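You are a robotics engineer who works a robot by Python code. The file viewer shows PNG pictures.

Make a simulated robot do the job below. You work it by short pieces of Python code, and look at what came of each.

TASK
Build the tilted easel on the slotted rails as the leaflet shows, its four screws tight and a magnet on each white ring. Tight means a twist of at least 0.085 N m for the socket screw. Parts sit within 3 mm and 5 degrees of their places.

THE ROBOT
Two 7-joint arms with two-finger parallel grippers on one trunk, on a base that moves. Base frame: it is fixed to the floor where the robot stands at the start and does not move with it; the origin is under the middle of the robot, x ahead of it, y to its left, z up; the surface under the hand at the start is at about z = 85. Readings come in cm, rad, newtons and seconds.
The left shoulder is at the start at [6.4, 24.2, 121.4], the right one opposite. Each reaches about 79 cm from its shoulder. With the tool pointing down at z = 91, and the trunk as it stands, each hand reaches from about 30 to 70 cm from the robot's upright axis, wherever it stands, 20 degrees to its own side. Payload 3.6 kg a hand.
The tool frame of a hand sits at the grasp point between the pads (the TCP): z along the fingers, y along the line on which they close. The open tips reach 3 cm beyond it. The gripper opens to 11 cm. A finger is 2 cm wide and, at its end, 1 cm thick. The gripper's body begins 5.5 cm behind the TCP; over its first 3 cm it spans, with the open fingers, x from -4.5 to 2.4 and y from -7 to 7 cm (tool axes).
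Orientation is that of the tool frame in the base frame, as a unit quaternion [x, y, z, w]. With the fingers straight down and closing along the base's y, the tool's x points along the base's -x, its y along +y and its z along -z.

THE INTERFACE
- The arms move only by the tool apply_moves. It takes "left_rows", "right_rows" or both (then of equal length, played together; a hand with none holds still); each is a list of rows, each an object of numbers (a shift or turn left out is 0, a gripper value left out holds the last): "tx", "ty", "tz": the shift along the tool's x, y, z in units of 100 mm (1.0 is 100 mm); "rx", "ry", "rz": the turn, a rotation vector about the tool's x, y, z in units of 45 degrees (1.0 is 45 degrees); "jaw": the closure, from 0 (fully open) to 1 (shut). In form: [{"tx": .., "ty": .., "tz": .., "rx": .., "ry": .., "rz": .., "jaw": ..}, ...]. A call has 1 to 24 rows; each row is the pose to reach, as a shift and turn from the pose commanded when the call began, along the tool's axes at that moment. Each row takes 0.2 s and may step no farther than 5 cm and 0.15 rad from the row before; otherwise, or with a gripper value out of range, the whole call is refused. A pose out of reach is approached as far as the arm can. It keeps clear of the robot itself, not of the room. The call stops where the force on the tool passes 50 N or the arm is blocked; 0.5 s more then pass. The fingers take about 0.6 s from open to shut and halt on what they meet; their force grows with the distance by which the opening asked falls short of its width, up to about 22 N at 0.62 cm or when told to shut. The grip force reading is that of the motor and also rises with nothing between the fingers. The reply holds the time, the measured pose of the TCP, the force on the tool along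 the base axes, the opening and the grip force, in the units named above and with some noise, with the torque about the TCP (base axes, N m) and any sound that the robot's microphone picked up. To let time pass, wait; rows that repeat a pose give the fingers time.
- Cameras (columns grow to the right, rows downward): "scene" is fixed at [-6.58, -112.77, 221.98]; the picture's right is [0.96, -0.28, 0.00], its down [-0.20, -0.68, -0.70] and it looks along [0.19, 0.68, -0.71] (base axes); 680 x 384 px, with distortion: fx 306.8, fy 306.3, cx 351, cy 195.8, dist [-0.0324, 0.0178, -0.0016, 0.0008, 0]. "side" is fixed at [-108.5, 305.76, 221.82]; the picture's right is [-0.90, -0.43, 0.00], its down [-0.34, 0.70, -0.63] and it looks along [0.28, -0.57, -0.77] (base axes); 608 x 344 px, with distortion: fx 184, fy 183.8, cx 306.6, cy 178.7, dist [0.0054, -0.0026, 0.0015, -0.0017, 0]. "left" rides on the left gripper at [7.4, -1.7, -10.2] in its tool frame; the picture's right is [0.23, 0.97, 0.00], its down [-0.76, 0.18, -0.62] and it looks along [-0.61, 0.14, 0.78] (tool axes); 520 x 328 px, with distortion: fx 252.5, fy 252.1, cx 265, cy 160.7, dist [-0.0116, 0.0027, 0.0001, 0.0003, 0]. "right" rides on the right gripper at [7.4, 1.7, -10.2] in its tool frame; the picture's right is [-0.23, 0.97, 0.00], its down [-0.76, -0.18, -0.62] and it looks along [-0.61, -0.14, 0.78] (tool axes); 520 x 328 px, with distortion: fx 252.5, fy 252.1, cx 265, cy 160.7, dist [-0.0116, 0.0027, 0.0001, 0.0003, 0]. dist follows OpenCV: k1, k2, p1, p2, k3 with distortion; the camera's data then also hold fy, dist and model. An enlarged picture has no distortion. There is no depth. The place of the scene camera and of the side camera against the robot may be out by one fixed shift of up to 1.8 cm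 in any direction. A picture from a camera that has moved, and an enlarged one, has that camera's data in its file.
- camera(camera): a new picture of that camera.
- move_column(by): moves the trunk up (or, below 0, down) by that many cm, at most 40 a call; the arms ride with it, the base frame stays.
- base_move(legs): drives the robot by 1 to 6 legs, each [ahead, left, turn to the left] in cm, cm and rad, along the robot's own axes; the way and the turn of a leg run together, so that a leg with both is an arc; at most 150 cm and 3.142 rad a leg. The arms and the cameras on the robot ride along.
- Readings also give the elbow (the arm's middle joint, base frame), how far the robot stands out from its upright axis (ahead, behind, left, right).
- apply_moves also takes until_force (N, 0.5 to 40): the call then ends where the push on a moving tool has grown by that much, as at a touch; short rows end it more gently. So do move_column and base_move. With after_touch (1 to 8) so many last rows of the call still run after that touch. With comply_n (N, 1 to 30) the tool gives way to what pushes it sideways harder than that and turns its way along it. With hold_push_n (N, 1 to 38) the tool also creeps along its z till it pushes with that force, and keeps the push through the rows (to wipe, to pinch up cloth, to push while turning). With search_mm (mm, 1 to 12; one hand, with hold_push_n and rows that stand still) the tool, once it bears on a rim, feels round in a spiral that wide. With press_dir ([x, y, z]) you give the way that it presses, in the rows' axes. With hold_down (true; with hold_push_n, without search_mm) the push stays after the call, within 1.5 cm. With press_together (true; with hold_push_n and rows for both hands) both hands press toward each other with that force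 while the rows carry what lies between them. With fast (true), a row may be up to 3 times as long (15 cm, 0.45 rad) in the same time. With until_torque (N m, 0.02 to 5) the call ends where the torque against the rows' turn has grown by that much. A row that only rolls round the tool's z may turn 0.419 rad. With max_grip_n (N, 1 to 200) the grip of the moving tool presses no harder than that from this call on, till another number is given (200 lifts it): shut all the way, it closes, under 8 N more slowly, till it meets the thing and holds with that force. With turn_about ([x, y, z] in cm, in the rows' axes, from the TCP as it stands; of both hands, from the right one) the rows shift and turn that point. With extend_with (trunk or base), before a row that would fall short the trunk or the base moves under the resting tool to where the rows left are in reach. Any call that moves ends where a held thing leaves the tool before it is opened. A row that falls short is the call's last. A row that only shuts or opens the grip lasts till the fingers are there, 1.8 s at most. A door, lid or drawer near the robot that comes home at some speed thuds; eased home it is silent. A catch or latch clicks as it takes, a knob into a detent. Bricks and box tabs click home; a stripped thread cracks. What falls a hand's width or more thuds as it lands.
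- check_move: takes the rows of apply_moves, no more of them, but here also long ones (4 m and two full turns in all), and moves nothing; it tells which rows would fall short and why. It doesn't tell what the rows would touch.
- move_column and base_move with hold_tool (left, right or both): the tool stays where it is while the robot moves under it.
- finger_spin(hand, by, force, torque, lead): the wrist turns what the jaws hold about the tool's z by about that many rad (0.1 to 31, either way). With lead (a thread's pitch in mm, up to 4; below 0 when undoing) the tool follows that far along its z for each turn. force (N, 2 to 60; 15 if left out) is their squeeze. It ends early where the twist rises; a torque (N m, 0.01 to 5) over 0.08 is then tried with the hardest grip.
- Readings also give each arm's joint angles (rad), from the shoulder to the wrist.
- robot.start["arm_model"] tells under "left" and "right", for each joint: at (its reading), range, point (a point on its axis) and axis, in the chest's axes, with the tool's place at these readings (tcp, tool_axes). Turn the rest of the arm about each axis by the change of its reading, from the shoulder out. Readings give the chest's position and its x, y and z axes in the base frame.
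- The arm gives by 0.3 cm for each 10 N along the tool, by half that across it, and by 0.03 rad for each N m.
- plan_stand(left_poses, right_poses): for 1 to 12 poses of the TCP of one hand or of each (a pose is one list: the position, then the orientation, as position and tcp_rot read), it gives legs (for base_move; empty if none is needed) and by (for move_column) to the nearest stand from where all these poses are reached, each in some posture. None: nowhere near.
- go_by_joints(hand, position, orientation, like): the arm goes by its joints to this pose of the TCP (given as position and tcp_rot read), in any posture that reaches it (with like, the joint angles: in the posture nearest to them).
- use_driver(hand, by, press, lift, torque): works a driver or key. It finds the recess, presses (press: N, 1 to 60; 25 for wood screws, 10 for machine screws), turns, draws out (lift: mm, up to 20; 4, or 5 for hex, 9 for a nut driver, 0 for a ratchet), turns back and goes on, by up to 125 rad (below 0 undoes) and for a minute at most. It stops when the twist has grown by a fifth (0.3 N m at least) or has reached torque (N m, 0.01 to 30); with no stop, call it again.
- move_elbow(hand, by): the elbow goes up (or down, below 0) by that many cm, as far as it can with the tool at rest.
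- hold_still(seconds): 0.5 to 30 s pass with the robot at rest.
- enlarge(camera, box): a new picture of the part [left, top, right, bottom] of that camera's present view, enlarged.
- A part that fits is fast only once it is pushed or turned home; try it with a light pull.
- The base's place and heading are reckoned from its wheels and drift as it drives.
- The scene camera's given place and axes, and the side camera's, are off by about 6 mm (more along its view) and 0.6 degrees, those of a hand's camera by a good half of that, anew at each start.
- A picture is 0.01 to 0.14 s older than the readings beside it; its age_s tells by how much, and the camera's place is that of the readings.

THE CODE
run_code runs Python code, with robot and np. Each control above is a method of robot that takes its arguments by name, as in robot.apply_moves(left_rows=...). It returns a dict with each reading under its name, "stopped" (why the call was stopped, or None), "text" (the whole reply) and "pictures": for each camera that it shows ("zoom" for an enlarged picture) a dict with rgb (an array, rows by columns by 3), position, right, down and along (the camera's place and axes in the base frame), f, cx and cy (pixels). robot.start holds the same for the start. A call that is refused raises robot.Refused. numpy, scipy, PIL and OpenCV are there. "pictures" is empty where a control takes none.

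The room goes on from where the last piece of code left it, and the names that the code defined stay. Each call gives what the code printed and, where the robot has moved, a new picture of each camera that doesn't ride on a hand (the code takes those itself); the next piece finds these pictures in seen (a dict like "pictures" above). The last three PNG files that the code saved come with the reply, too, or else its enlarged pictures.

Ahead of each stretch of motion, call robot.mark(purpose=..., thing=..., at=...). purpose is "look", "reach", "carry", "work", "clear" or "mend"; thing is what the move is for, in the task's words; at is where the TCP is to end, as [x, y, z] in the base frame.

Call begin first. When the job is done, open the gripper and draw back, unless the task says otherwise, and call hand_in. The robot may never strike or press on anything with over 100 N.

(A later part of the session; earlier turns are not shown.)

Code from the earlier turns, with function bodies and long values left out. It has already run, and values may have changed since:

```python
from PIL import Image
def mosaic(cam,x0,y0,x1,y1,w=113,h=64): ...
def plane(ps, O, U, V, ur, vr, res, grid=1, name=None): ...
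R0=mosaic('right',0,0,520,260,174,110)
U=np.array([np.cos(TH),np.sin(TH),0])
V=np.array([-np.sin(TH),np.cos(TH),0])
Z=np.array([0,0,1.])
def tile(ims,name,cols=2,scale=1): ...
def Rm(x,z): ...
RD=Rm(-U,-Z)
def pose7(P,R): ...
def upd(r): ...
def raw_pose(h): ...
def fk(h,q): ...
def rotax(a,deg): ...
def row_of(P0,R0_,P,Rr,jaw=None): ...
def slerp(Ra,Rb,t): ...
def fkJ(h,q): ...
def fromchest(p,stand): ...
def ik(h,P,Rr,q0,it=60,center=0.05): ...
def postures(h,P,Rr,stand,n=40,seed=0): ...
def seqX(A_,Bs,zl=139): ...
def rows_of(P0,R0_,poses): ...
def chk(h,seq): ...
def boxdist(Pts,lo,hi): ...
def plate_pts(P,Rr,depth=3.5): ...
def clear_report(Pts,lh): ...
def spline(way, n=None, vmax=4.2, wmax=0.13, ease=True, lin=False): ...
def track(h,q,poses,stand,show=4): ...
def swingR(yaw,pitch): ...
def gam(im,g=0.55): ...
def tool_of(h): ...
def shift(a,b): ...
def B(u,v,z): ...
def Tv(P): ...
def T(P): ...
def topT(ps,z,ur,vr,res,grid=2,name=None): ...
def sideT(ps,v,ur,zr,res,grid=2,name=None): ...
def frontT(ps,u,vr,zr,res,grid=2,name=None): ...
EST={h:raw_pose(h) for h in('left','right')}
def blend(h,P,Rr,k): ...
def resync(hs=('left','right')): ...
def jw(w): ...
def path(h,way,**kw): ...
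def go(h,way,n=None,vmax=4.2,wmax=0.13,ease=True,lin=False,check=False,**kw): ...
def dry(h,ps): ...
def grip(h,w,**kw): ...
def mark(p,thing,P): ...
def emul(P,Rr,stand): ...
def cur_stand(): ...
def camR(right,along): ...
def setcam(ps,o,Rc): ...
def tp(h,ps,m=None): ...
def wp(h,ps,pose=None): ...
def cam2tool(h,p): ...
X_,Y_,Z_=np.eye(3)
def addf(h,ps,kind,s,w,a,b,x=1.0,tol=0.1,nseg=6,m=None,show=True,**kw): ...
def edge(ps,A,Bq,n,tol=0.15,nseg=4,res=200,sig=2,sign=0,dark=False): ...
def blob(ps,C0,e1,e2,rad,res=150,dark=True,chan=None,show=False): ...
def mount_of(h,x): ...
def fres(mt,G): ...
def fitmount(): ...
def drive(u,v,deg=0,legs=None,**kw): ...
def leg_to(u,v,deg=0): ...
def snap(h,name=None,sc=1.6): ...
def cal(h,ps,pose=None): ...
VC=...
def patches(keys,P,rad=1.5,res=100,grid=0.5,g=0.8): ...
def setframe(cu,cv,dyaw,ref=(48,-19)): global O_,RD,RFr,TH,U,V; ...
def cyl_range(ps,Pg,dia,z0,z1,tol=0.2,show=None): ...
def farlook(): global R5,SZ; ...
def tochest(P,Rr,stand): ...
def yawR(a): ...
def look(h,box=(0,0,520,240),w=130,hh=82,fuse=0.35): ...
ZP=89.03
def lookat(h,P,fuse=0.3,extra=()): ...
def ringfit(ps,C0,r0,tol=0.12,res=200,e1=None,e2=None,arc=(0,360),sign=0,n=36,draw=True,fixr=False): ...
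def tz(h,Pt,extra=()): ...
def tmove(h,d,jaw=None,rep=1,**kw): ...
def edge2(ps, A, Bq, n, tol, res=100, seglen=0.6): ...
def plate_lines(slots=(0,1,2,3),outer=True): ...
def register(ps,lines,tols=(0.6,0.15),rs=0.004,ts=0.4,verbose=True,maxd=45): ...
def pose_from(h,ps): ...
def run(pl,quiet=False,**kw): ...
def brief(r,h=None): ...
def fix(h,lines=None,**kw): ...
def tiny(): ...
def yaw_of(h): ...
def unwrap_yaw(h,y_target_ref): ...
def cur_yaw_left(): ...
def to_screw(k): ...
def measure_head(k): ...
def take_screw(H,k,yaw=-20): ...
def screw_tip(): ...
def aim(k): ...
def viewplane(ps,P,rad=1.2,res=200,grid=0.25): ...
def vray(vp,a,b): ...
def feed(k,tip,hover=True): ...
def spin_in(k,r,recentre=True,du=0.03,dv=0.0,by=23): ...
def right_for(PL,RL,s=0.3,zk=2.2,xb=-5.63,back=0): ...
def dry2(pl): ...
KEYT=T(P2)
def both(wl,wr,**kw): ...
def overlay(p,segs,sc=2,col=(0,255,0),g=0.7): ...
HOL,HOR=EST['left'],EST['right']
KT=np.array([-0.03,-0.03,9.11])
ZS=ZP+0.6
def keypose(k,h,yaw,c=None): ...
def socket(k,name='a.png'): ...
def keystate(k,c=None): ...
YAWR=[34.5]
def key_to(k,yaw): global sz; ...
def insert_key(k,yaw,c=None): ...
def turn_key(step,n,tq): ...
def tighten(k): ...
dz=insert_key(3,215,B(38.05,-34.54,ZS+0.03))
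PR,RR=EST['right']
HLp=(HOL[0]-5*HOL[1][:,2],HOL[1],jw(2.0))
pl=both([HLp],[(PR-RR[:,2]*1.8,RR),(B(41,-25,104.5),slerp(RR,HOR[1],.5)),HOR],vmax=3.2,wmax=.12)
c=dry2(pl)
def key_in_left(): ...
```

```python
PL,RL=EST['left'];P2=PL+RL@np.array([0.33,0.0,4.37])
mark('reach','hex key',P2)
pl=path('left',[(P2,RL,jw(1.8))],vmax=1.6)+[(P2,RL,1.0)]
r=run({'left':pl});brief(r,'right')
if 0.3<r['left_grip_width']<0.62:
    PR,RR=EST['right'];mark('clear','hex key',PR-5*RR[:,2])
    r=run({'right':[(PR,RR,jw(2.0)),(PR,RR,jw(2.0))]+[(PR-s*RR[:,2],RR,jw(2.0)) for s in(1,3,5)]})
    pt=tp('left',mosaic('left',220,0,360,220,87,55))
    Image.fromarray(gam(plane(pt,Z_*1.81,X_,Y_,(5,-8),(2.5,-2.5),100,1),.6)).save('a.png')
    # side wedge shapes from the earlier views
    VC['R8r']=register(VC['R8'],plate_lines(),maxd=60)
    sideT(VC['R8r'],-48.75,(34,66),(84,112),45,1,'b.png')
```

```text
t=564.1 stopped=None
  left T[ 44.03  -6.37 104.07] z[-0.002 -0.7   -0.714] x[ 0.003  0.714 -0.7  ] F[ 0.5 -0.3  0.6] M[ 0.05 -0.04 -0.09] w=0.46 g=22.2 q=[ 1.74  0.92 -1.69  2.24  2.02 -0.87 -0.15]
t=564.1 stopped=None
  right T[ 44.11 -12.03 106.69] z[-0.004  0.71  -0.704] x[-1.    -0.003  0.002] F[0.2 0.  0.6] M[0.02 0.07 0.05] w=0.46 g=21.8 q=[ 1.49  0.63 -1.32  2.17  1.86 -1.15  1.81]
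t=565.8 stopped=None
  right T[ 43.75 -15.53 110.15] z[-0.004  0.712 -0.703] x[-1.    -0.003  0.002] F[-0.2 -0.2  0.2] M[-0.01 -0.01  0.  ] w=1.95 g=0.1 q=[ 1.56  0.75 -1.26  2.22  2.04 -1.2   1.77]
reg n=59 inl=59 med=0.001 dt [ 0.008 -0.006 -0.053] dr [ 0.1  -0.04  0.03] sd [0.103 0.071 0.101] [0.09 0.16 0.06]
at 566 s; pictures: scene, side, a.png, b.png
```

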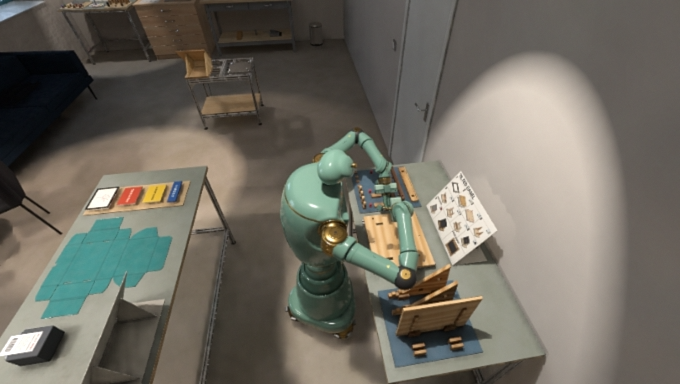

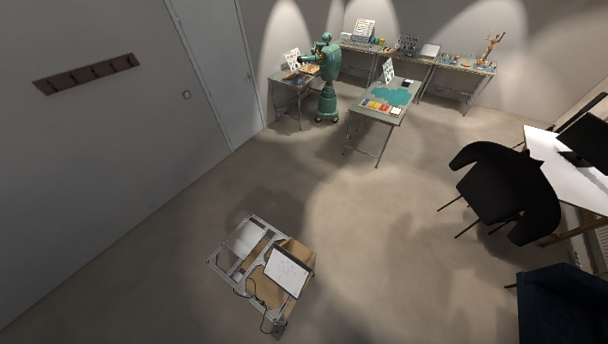

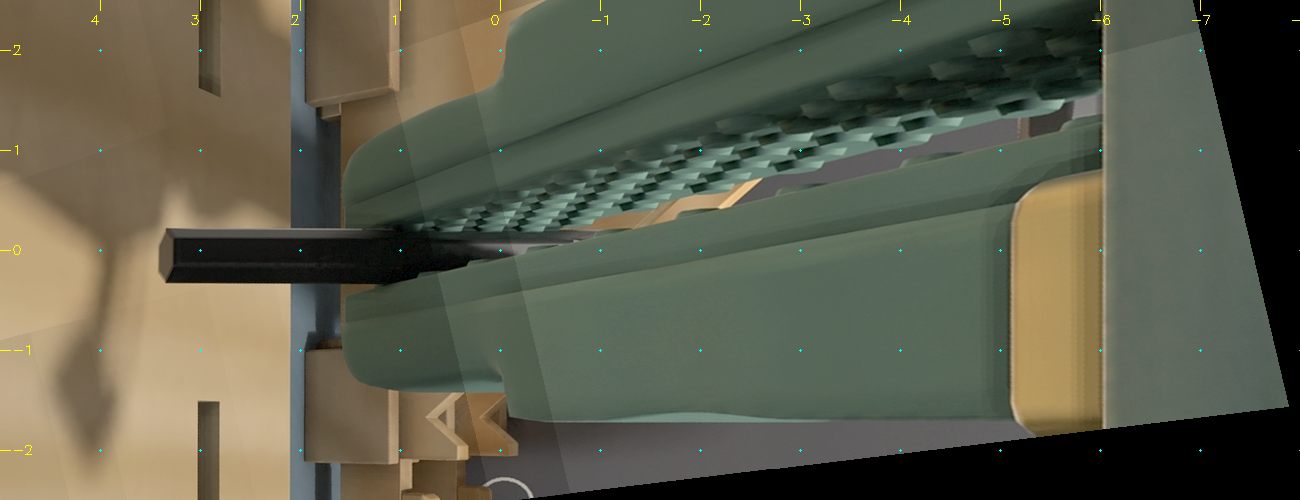

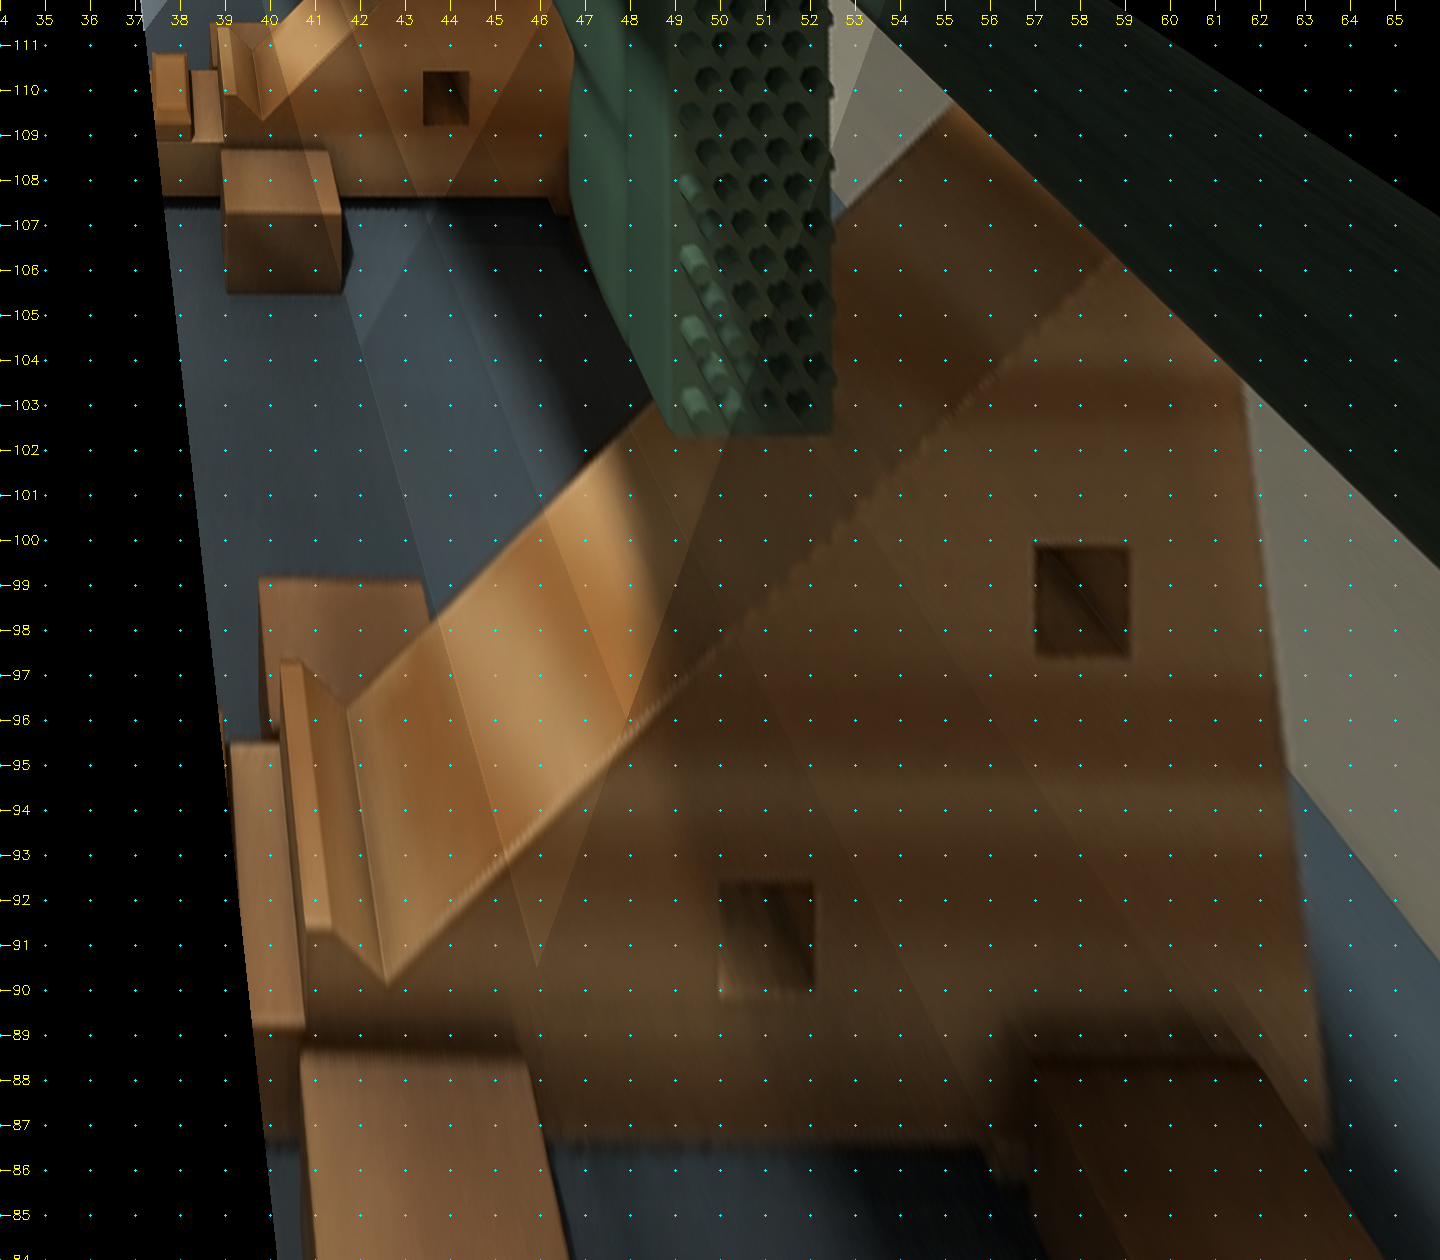

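```python
Lw=register(look('left',(20,0,520,230),87,55,fuse=0),plate_lines(),maxd=60);print(T(Lw[0]['position']))
sideT(Lw,-48.75,(33,67),(84,112),45,1,'a.png')
# first right view, shifted by the known odometry offset of that stand
R0c=cal('right',R0)
sideT(R0c,-48.75,(33,67),(84,112),45,1,'b.png')
tile(patches([R0c],(60.5,-19,89.1),1.5,100)+patches([R0c],(38,-34.5,87.55),1.5,100)+patches([R0c],(58,-34.5,87.55),1.5,100),'c.png',3)
```

```text
reg n=85 inl=85 med=0.002 dt [-0.049  0.144 -0.124] dr [0.08 0.16 0.12] sd [0.036 0.025 0.02 ] [0.03 0.04 0.04]
[ 42.3055112    5.87532426 105.95833153]
at 566 s; pictures: a.png, b.png, c.png
```

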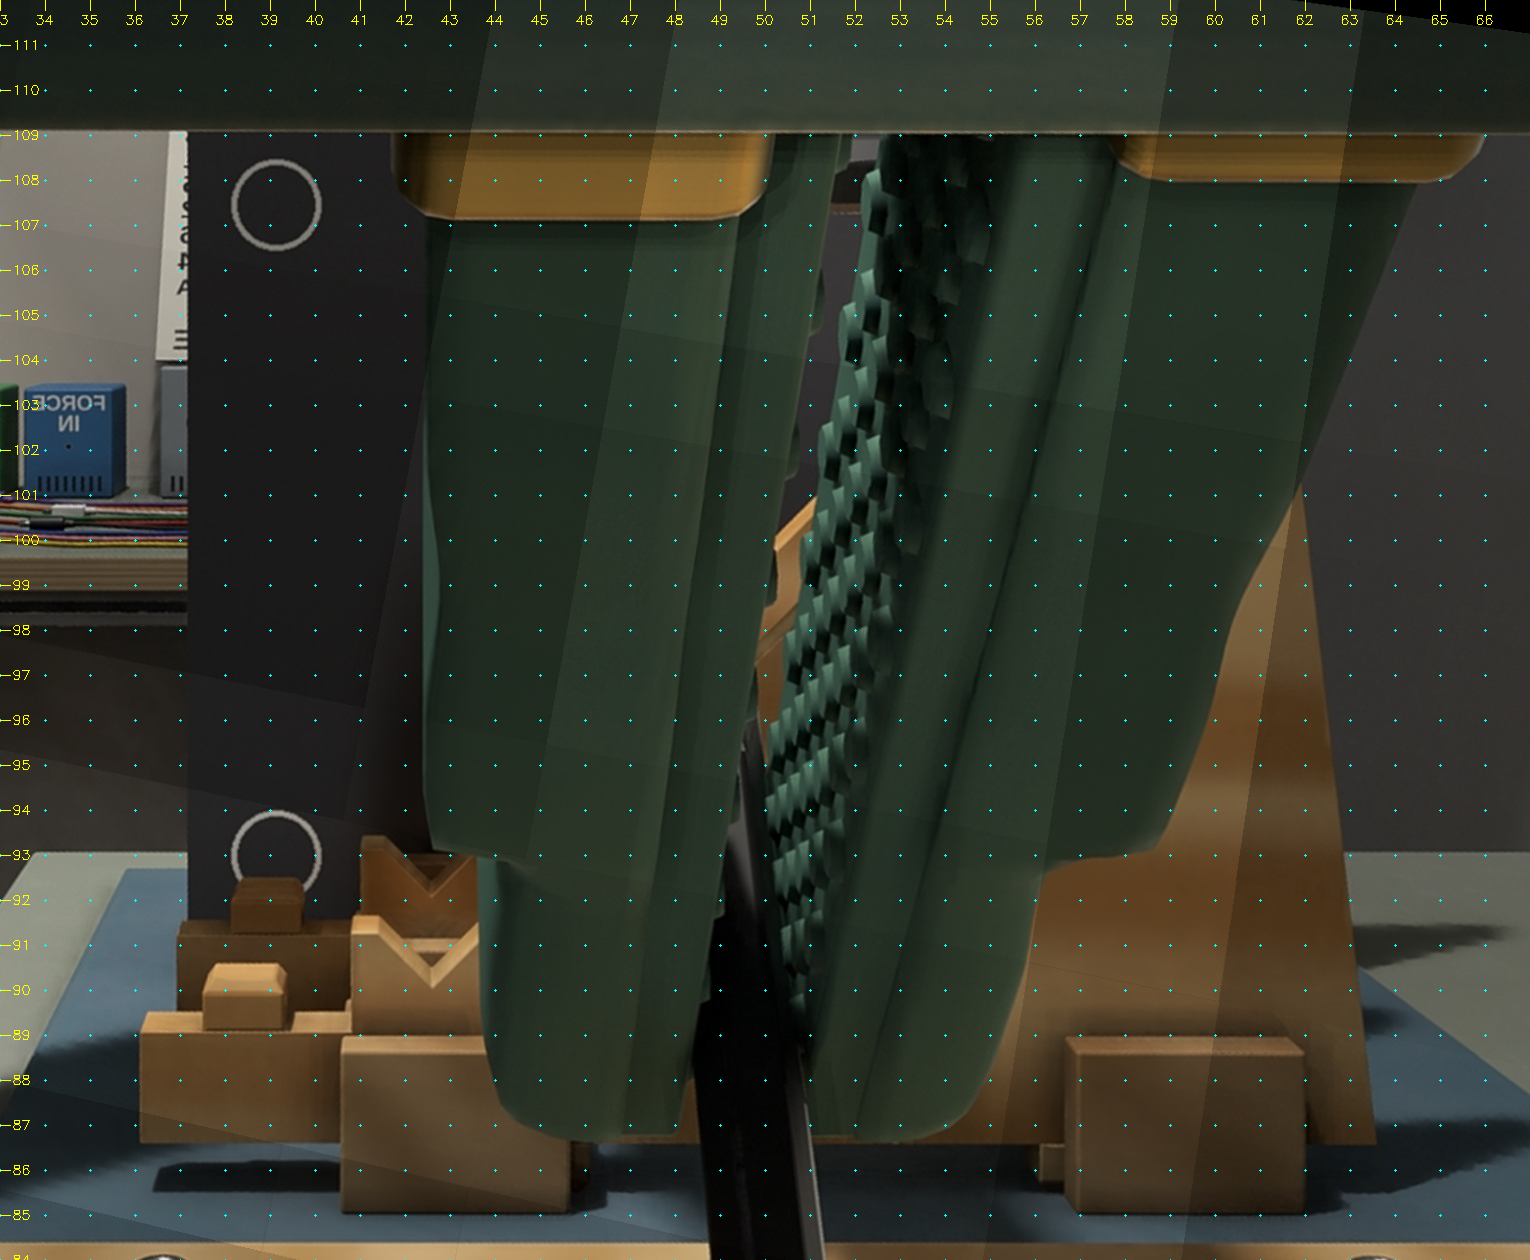

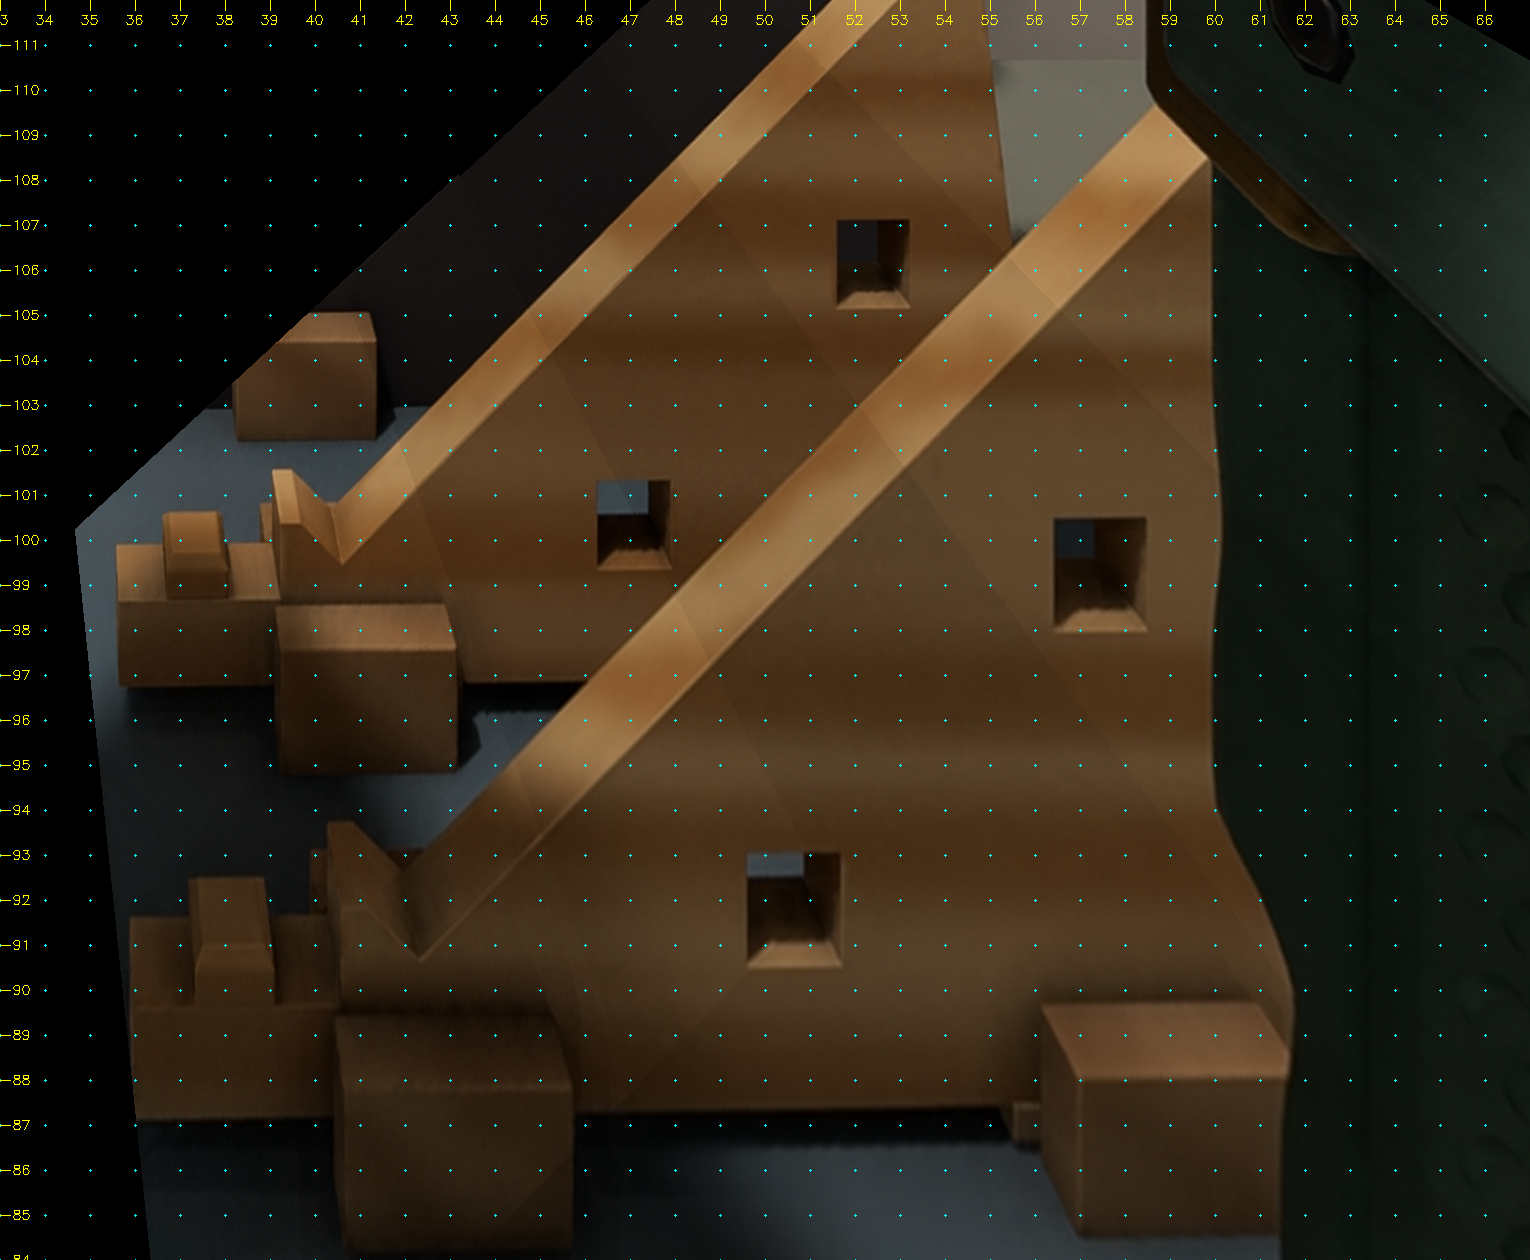

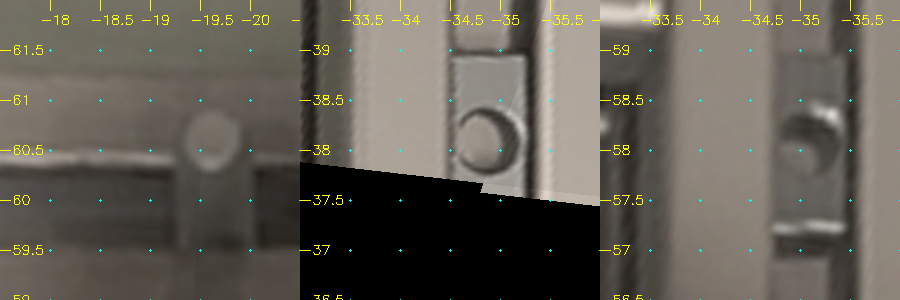

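```python
PL,RL=EST['left'];PR,RR=EST['right']
KP=B(KEYT[0],KEYT[1]+0.18,KEYT[2]);KR=yawR(-90)
W1=B(53.7,-49.5,101.3)
pl=both([(B(43.5,7,100),slerp(RL,KR,.6)),(KP+3.5*Z,KR),(KP+0.9*Z,KR)],[(B(45,-30,113),slerp(RR,RD,.5),jw(3.2)),(B(50.5,-46,111),RD,jw(4)),(B(52.5,-49.5,107.5),RD,jw(4))],vmax=3.2,wmax=.11)
c=dry2(pl);print(c)
if 'every' in c:
    mark('carry','hex key',KP);r=run(pl)
    r=go('left',[(KP-0.6*Z,KR)],vmax=0.25,ease=False,until_force=2.5)
    pk=wp('left',mosaic('left',220,0,360,220,87,55))
    Image.fromarray(gam(topT(pk,87.68,(40,48),(6,20),80,1),.6)).save('a.png')
    VC['Rw']=look('right');snap('right','b.png')
```

```text
every row is in reach
t=569.6 stopped=None
  left T[42.67 14.46 90.48] z[-0.001 -0.001 -1.   ] x[-0.001  1.    -0.001] F[-0.6  0.5 -0.3] M[ 0.02  0.   -0.02] w=0.46 g=21.4 q=[ 1.8   1.12 -2.05  2.24  1.78 -1.47 -0.  ]
  right T[ 52.26 -49.48 107.27] z[ 0.  0. -1.] x[-1.    -0.001  0.   ] F[-0.3  0.2  0.2] M[ 0.   -0.03 -0.01] w=3.99 g=0.0 q=[ 1.82  1.16 -1.48  1.81  2.41 -2.17  1.42]
t=571.2 stopped=stopped in row 6 (left hand): the force on the tool changed by as much as was asked; the commanded pose now lies on the row's line, as far along as the tool got
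  left T[42.93 14.38 89.62] z[-0.001 -0.001 -1.   ] x[-0.001  1.    -0.001] F[-0.7  0.1  1.2] M[ 0.02 -0.01  0.02] w=0.46 g=21.5 q=[ 1.78  1.11 -2.05  2.22  1.75 -1.45 -0.  ]
  stopped in row 6 (left hand): the force on the tool changed by as much as was asked; the commanded pose now lies on the row's line, as far along as the tool got
at 571 s; pictures: scene, side, a.png, b.png
```

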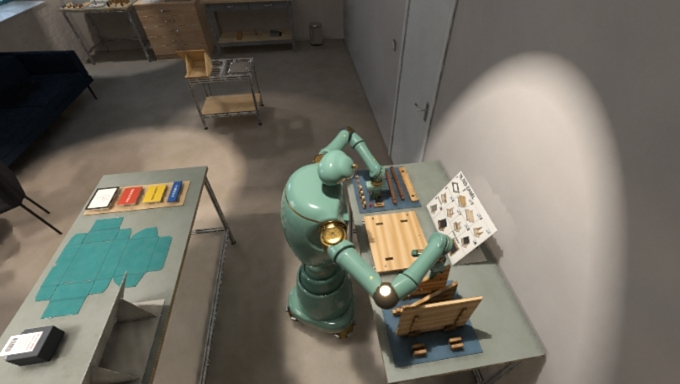

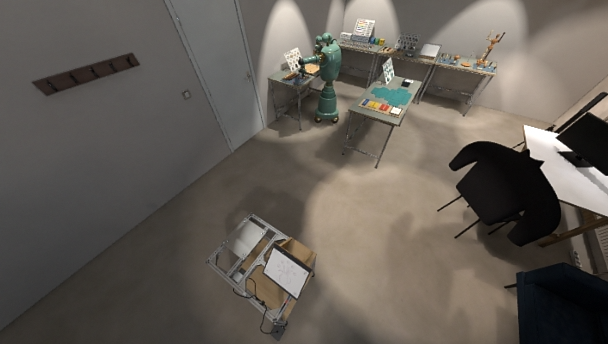

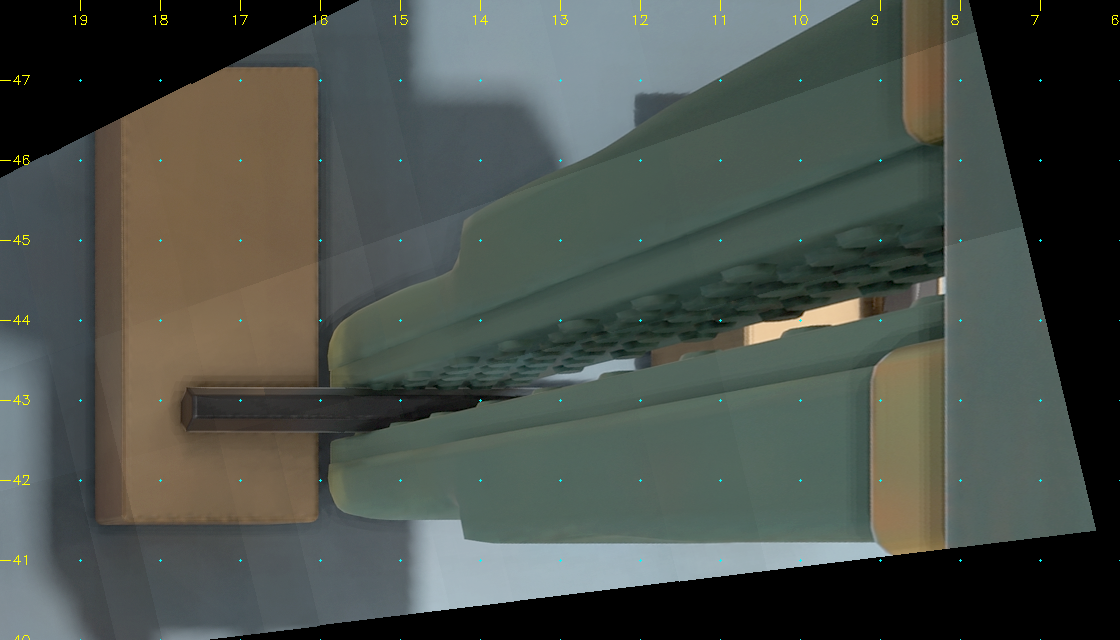

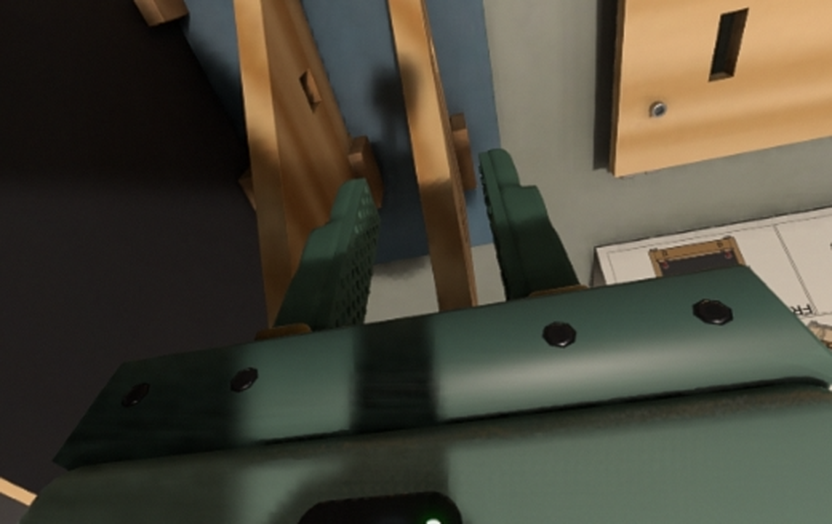

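```python
PL,RL=EST['left'];LW=(B(50,14,105),rotax(U,-18)@yawR(-90),jw(8))
mark('clear','hex key',LW[0])
pl=[(PL,RL,jw(2.0))]*2+spline([(PL,RL,jw(2.0)),(PL+4*Z,RL,jw(2.2)),LW],vmax=3.2)
r=run({'left':pl})
SL=(U+Z)/np.sqrt(2);SN=(Z-U)/np.sqrt(2)
def slopeview(ps,O,sr,vr,res=80,grid=1,name=None): return plane(ps,O,V,SL,(vr[1],vr[0]),(sr[1],sr[0]),res,grid,name)
def wedge_edges(ps,notch,vc,s0,s1,tol=0.5):
    out=[]
    for s in(1,-1):
        A=B(notch[0],vc+s*0.75,notch[1]);pts,ds=edge(ps,A+SL*s0,A+SL*s1,V,tol,6,res=100);out.append(T(pts)[:,1]);print('edge',T(pts)[:,0].round(1),T(pts)[:,1].round(3))
    return np.array(out)
Rw=register(VC['Rw'],plate_lines(),maxd=60);EST['right']=pose_from('right',Rw);print(T(EST['right'][0]))
slopeview(Rw,B(42.6,0,90.07),(0,26),(-61,-45),45,1,'a.png')
e=wedge_edges(Rw,(42.6,90.07),-49.5,8,20)
snap('left','b.png')
```

```text
t=574.0 stopped=None
  left T[ 50.12  14.07 105.08] z[ 0.001 -0.308 -0.951] x[ 0.002  0.951 -0.308] F[0.4 0.4 0.3] M[ 0.01  0.02 -0.04] w=7.95 g=0.1 q=[ 2.01  1.16 -1.81  1.97  2.39 -1.6  -0.33]
reg n=44 inl=44 med=0.001 dt [ 0.055 -0.038 -0.042] dr [-0.06 -0.01  0.08] sd [0.085 0.082 0.071] [0.15 0.13 0.08]
[ 52.43140118 -49.53787298 107.31445252]
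edge [49.  50.4 51.8 53.2 54.6 56. ] [-48.765 -48.763 -48.763 -48.761 -48.764 -48.418]
edge [49.  50.4 51.8 53.2 54.6 56. ] [-50.25  -50.248 -50.248 -50.247 -50.241 -50.244]
at 574 s; pictures: scene, side, a.png, b.png
```

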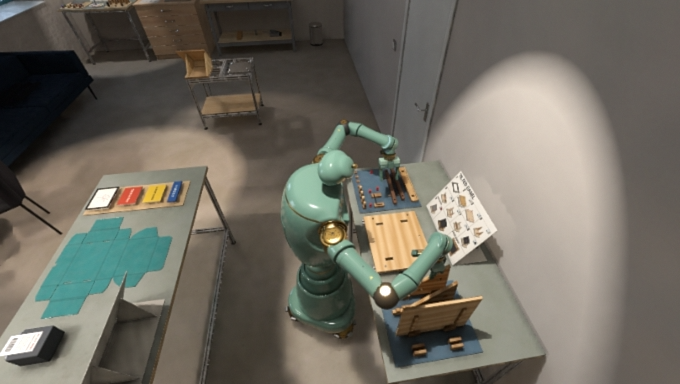

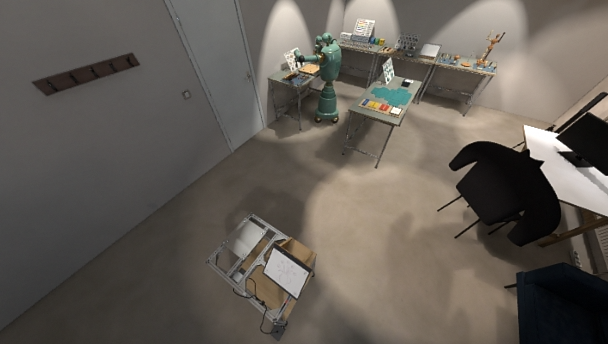

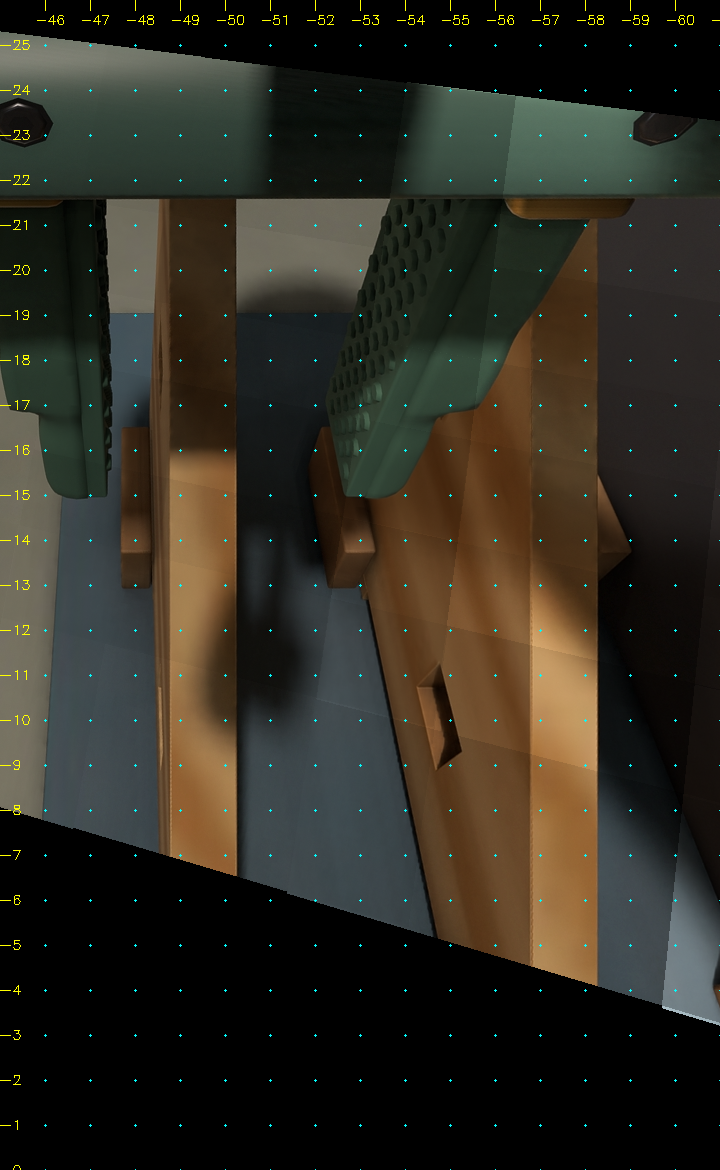

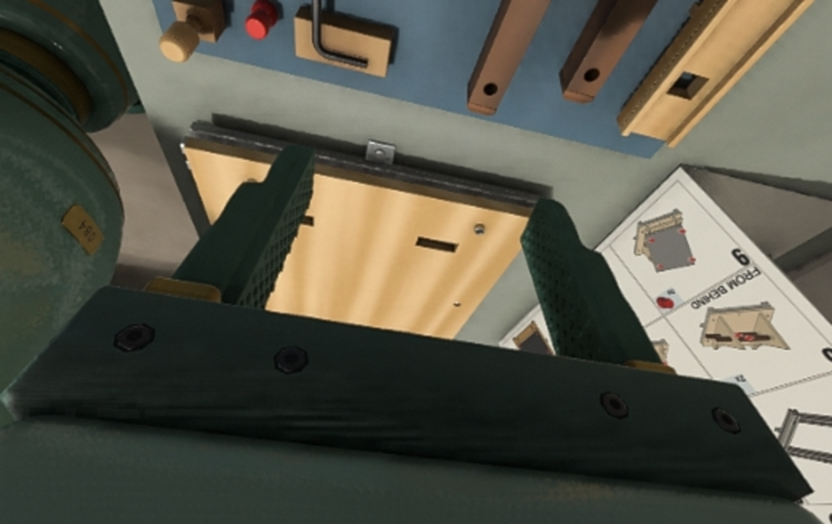

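```python
mark('reach','side',W1)
pl=path('right',[(B(53.2,-49.5,104),RD,jw(3.2)),(W1,RD,jw(2.8))],vmax=1.8)+[(W1,RD,1.0)]
r=run({'right':pl})
ps=fix('right',maxd=60);WG=EST['right']
e=wedge_edges(ps,(42.6,90.07),-49.5,9.5,13,0.3)
slopeview(ps,B(42.6,0,90.07),(6,20),(-54,-45),60,1,'a.png');snap('right','b.png')
```

```text
t=575.8 stopped=None
  right T[ 53.82 -49.46 101.4 ] z[ 0.002  0.002 -1.   ] x[-1.    -0.001 -0.002] F[ 0.9 -0.9  0.1] M[ 0.04 -0.02 -0.03] w=1.45 g=22.2 q=[ 1.65  1.14 -1.46  1.78  2.22 -1.99  1.3 ]
reg n=34 inl=34 med=0.001 dt [-0.024 -0.06   0.014] dr [-0.12 -0.05  0.07] sd [0.102 0.077 0.089] [0.19 0.16 0.11]
tool [ 53.736 -49.557 101.364] z [ 0.0016 -0.0012 -1.    ] x [-1.     -0.0017 -0.0016]
edge [49.5 49.9 50.3 50.8 51.2 51.6] [-48.592 -48.57  -48.664 -48.832 -48.835 -48.837]
edge [49.5 49.9 50.3 50.8 51.2 51.6] [-50.318 -50.323 -50.325 -50.323 -50.324 -50.326]
at 576 s; pictures: scene, side, a.png, b.png
```

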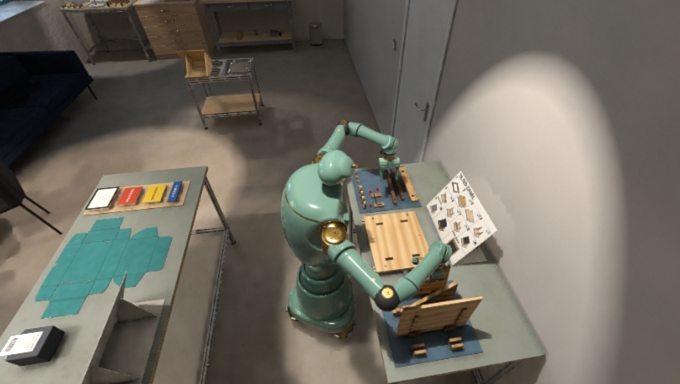

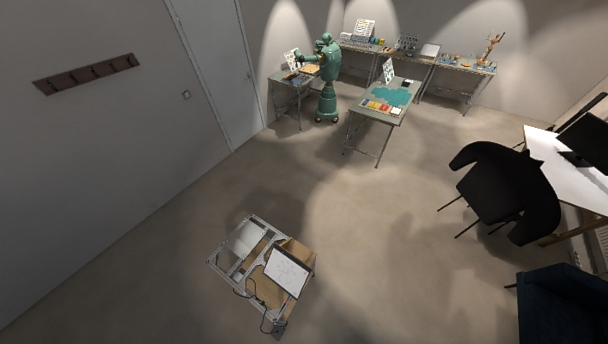

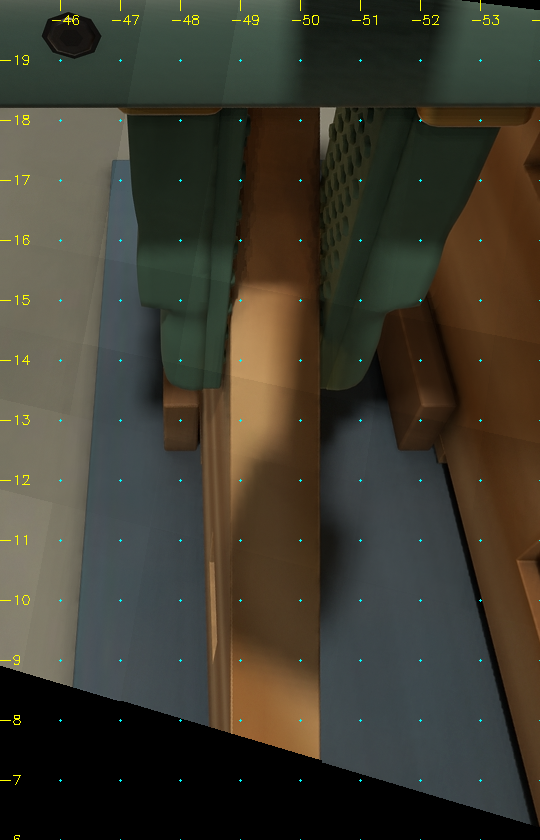

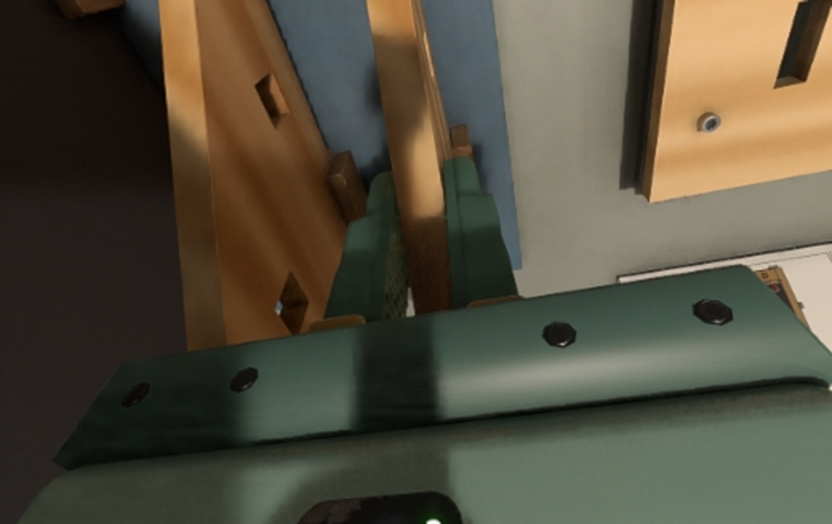

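```python
u,v,z=T(WG[0]);WT=B(u-3.05,-7.5,z+2.43);mark('carry','side',WT)
r=go('right',[(B(u,v,z+4.2),RD),(B(u-0.8,v+6,z+7.2),RD),(B(u-2.8,-13,z+6.8),RD),(WT+1.8*Z,RD)],vmax=3.2,check=True)
def wedge_check(vc,slots=(0,1,2,3)):
    ps=fix('right',lines=plate_lines(slots),maxd=60)
    Lv=register(look('left',(90,40,400,230),87,55,fuse=0),plate_lines(slots),maxd=60);VC['Lv']=Lv;VC['Rv']=ps
    a=gam(sideT(Lv,vc+0.75,(32,62),(86,104),55,1),.7);Image.fromarray(a).save('a.png')
    b=gam(topT(Lv,ZP,(37,59),(vc-4,vc+3),70,1),.7);Image.fromarray(np.rot90(b,-1)).save('b.png')
    print('left cam',T(Lv[0]['position']));return ps,Lv
if r: ps,Lv=wedge_check(-7.5,(2,3))
```

```text
t=579.7 stopped=None
  right T[ 50.95  -7.54 105.62] z[-0.006 -0.    -1.   ] x[-1.     0.003  0.006] F[-0.4 -0.7 -1.9] M[0.01 0.01 0.05] w=1.46 g=21.9 q=[ 1.85  0.04 -1.59  1.48  2.34 -1.91  2.05]
reg n=78 inl=78 med=0.003 dt [-0.03  -0.058 -0.03 ] dr [0.05 0.15 0.21] sd [0.054 0.035 0.022] [0.05 0.07 0.04]
tool [ 50.837  -7.554 105.564] z [-0.0071  0.0006 -1.    ] x [-1.     -0.0014  0.0071]
reg n=54 inl=53 med=0.004 dt [-0.012  0.173 -0.069] dr [-0.08 -0.02  0.1 ] sd [0.112 0.02  0.029] [0.05 0.1  0.1 ]
left cam [ 48.32831312  24.19784642 112.12275475]
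at 580 s; pictures: scene, side, a.png, b.png
```

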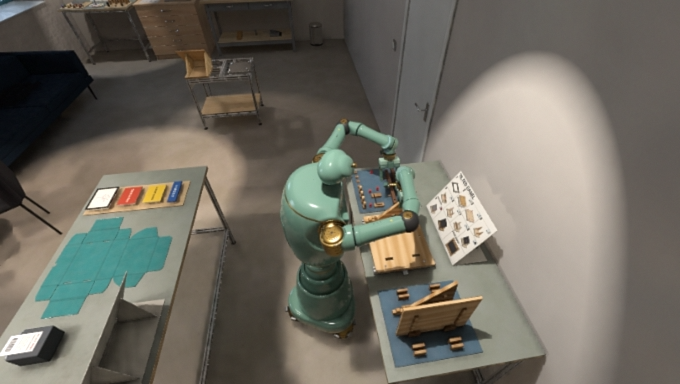

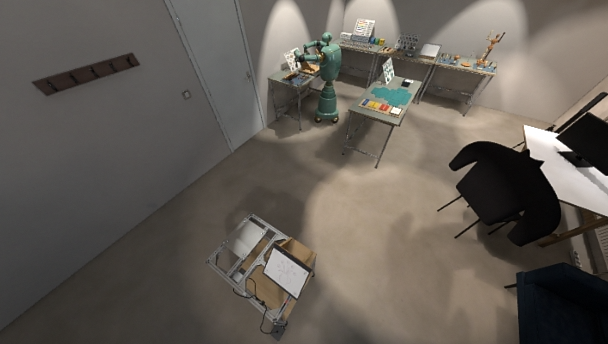

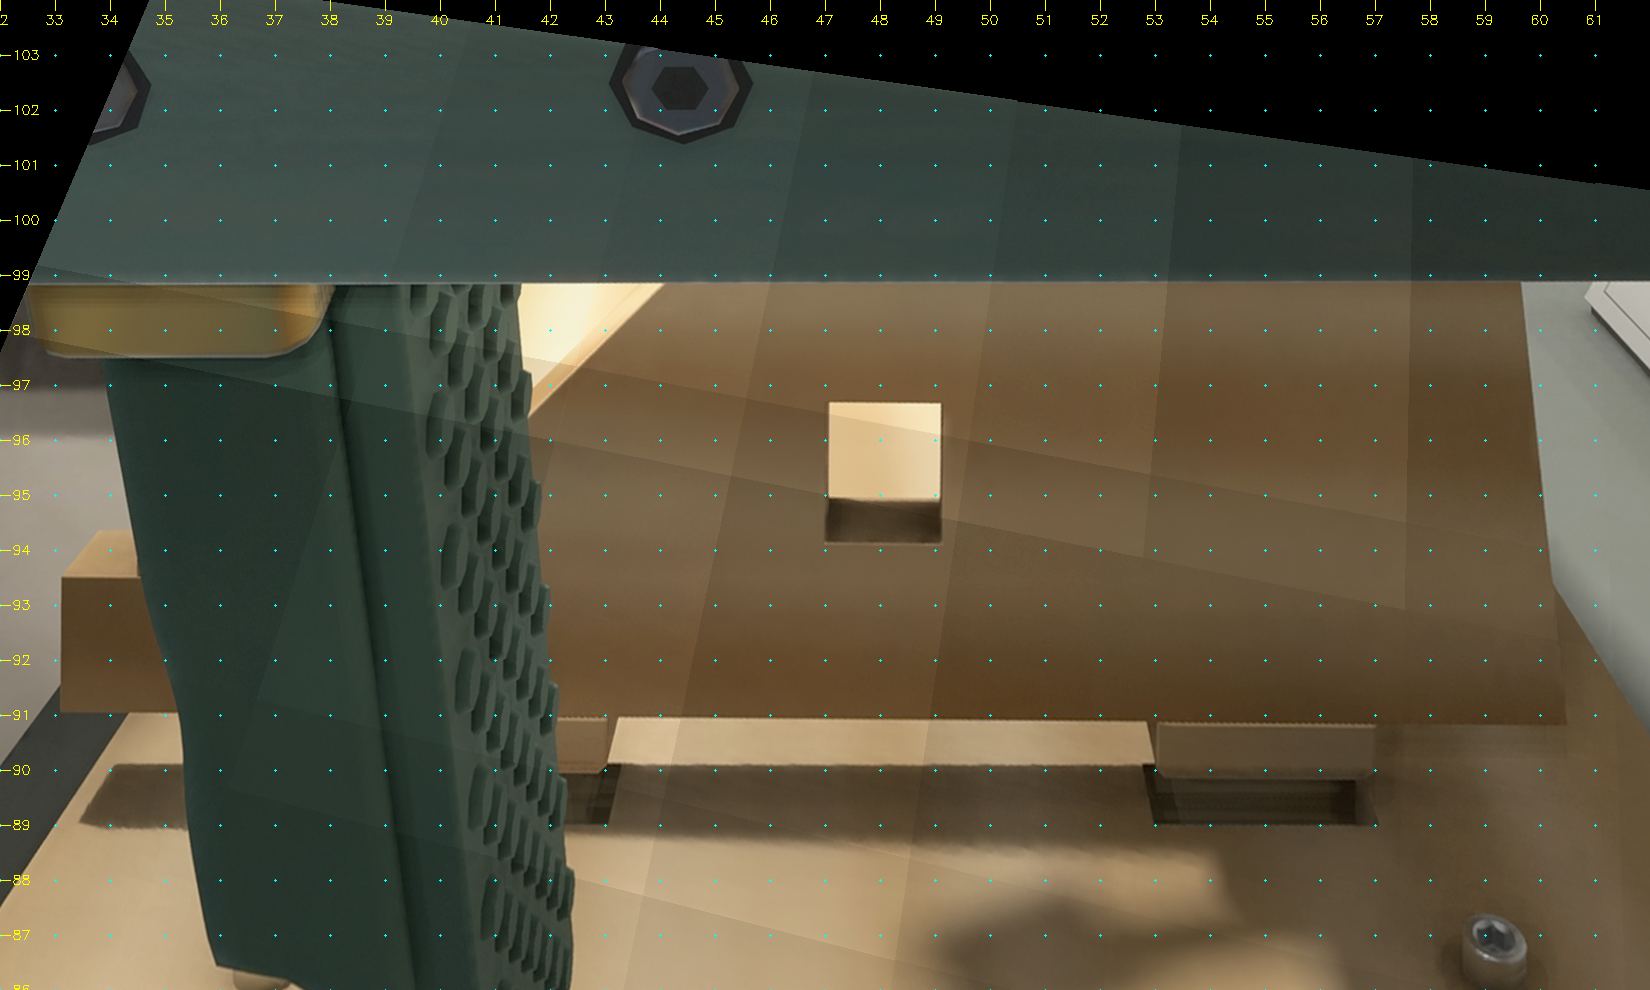

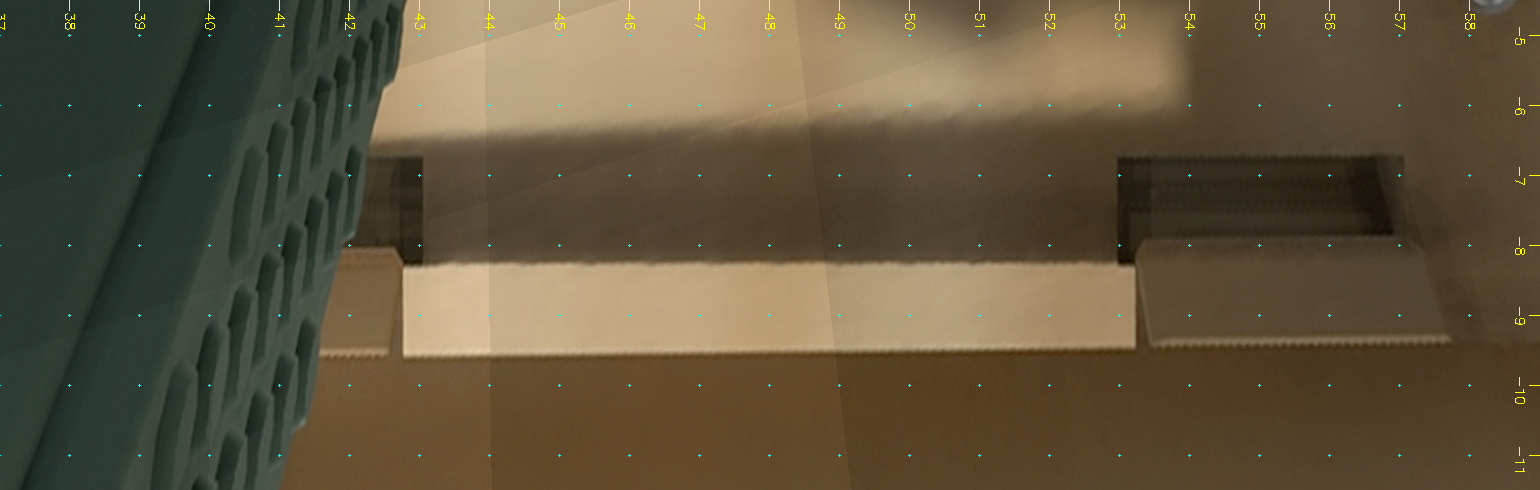

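```python
zz=wp('right',mosaic('right',240,0,340,140,87,55))
a=gam(topT(zz,90.85,(44,60),(-9.5,-5),100,0.5),.7);b=gam(topT(zz,ZP,(44,60),(-9.5,-5),100,0.5),.7)
tile([np.rot90(a,-1),np.rot90(b,-1)],'a.png',1);print(T(zz[0]['position']))
```

```text
[ 43.74916956  -5.88123573 115.83022598]
at 580 s; pictures: a.png
```

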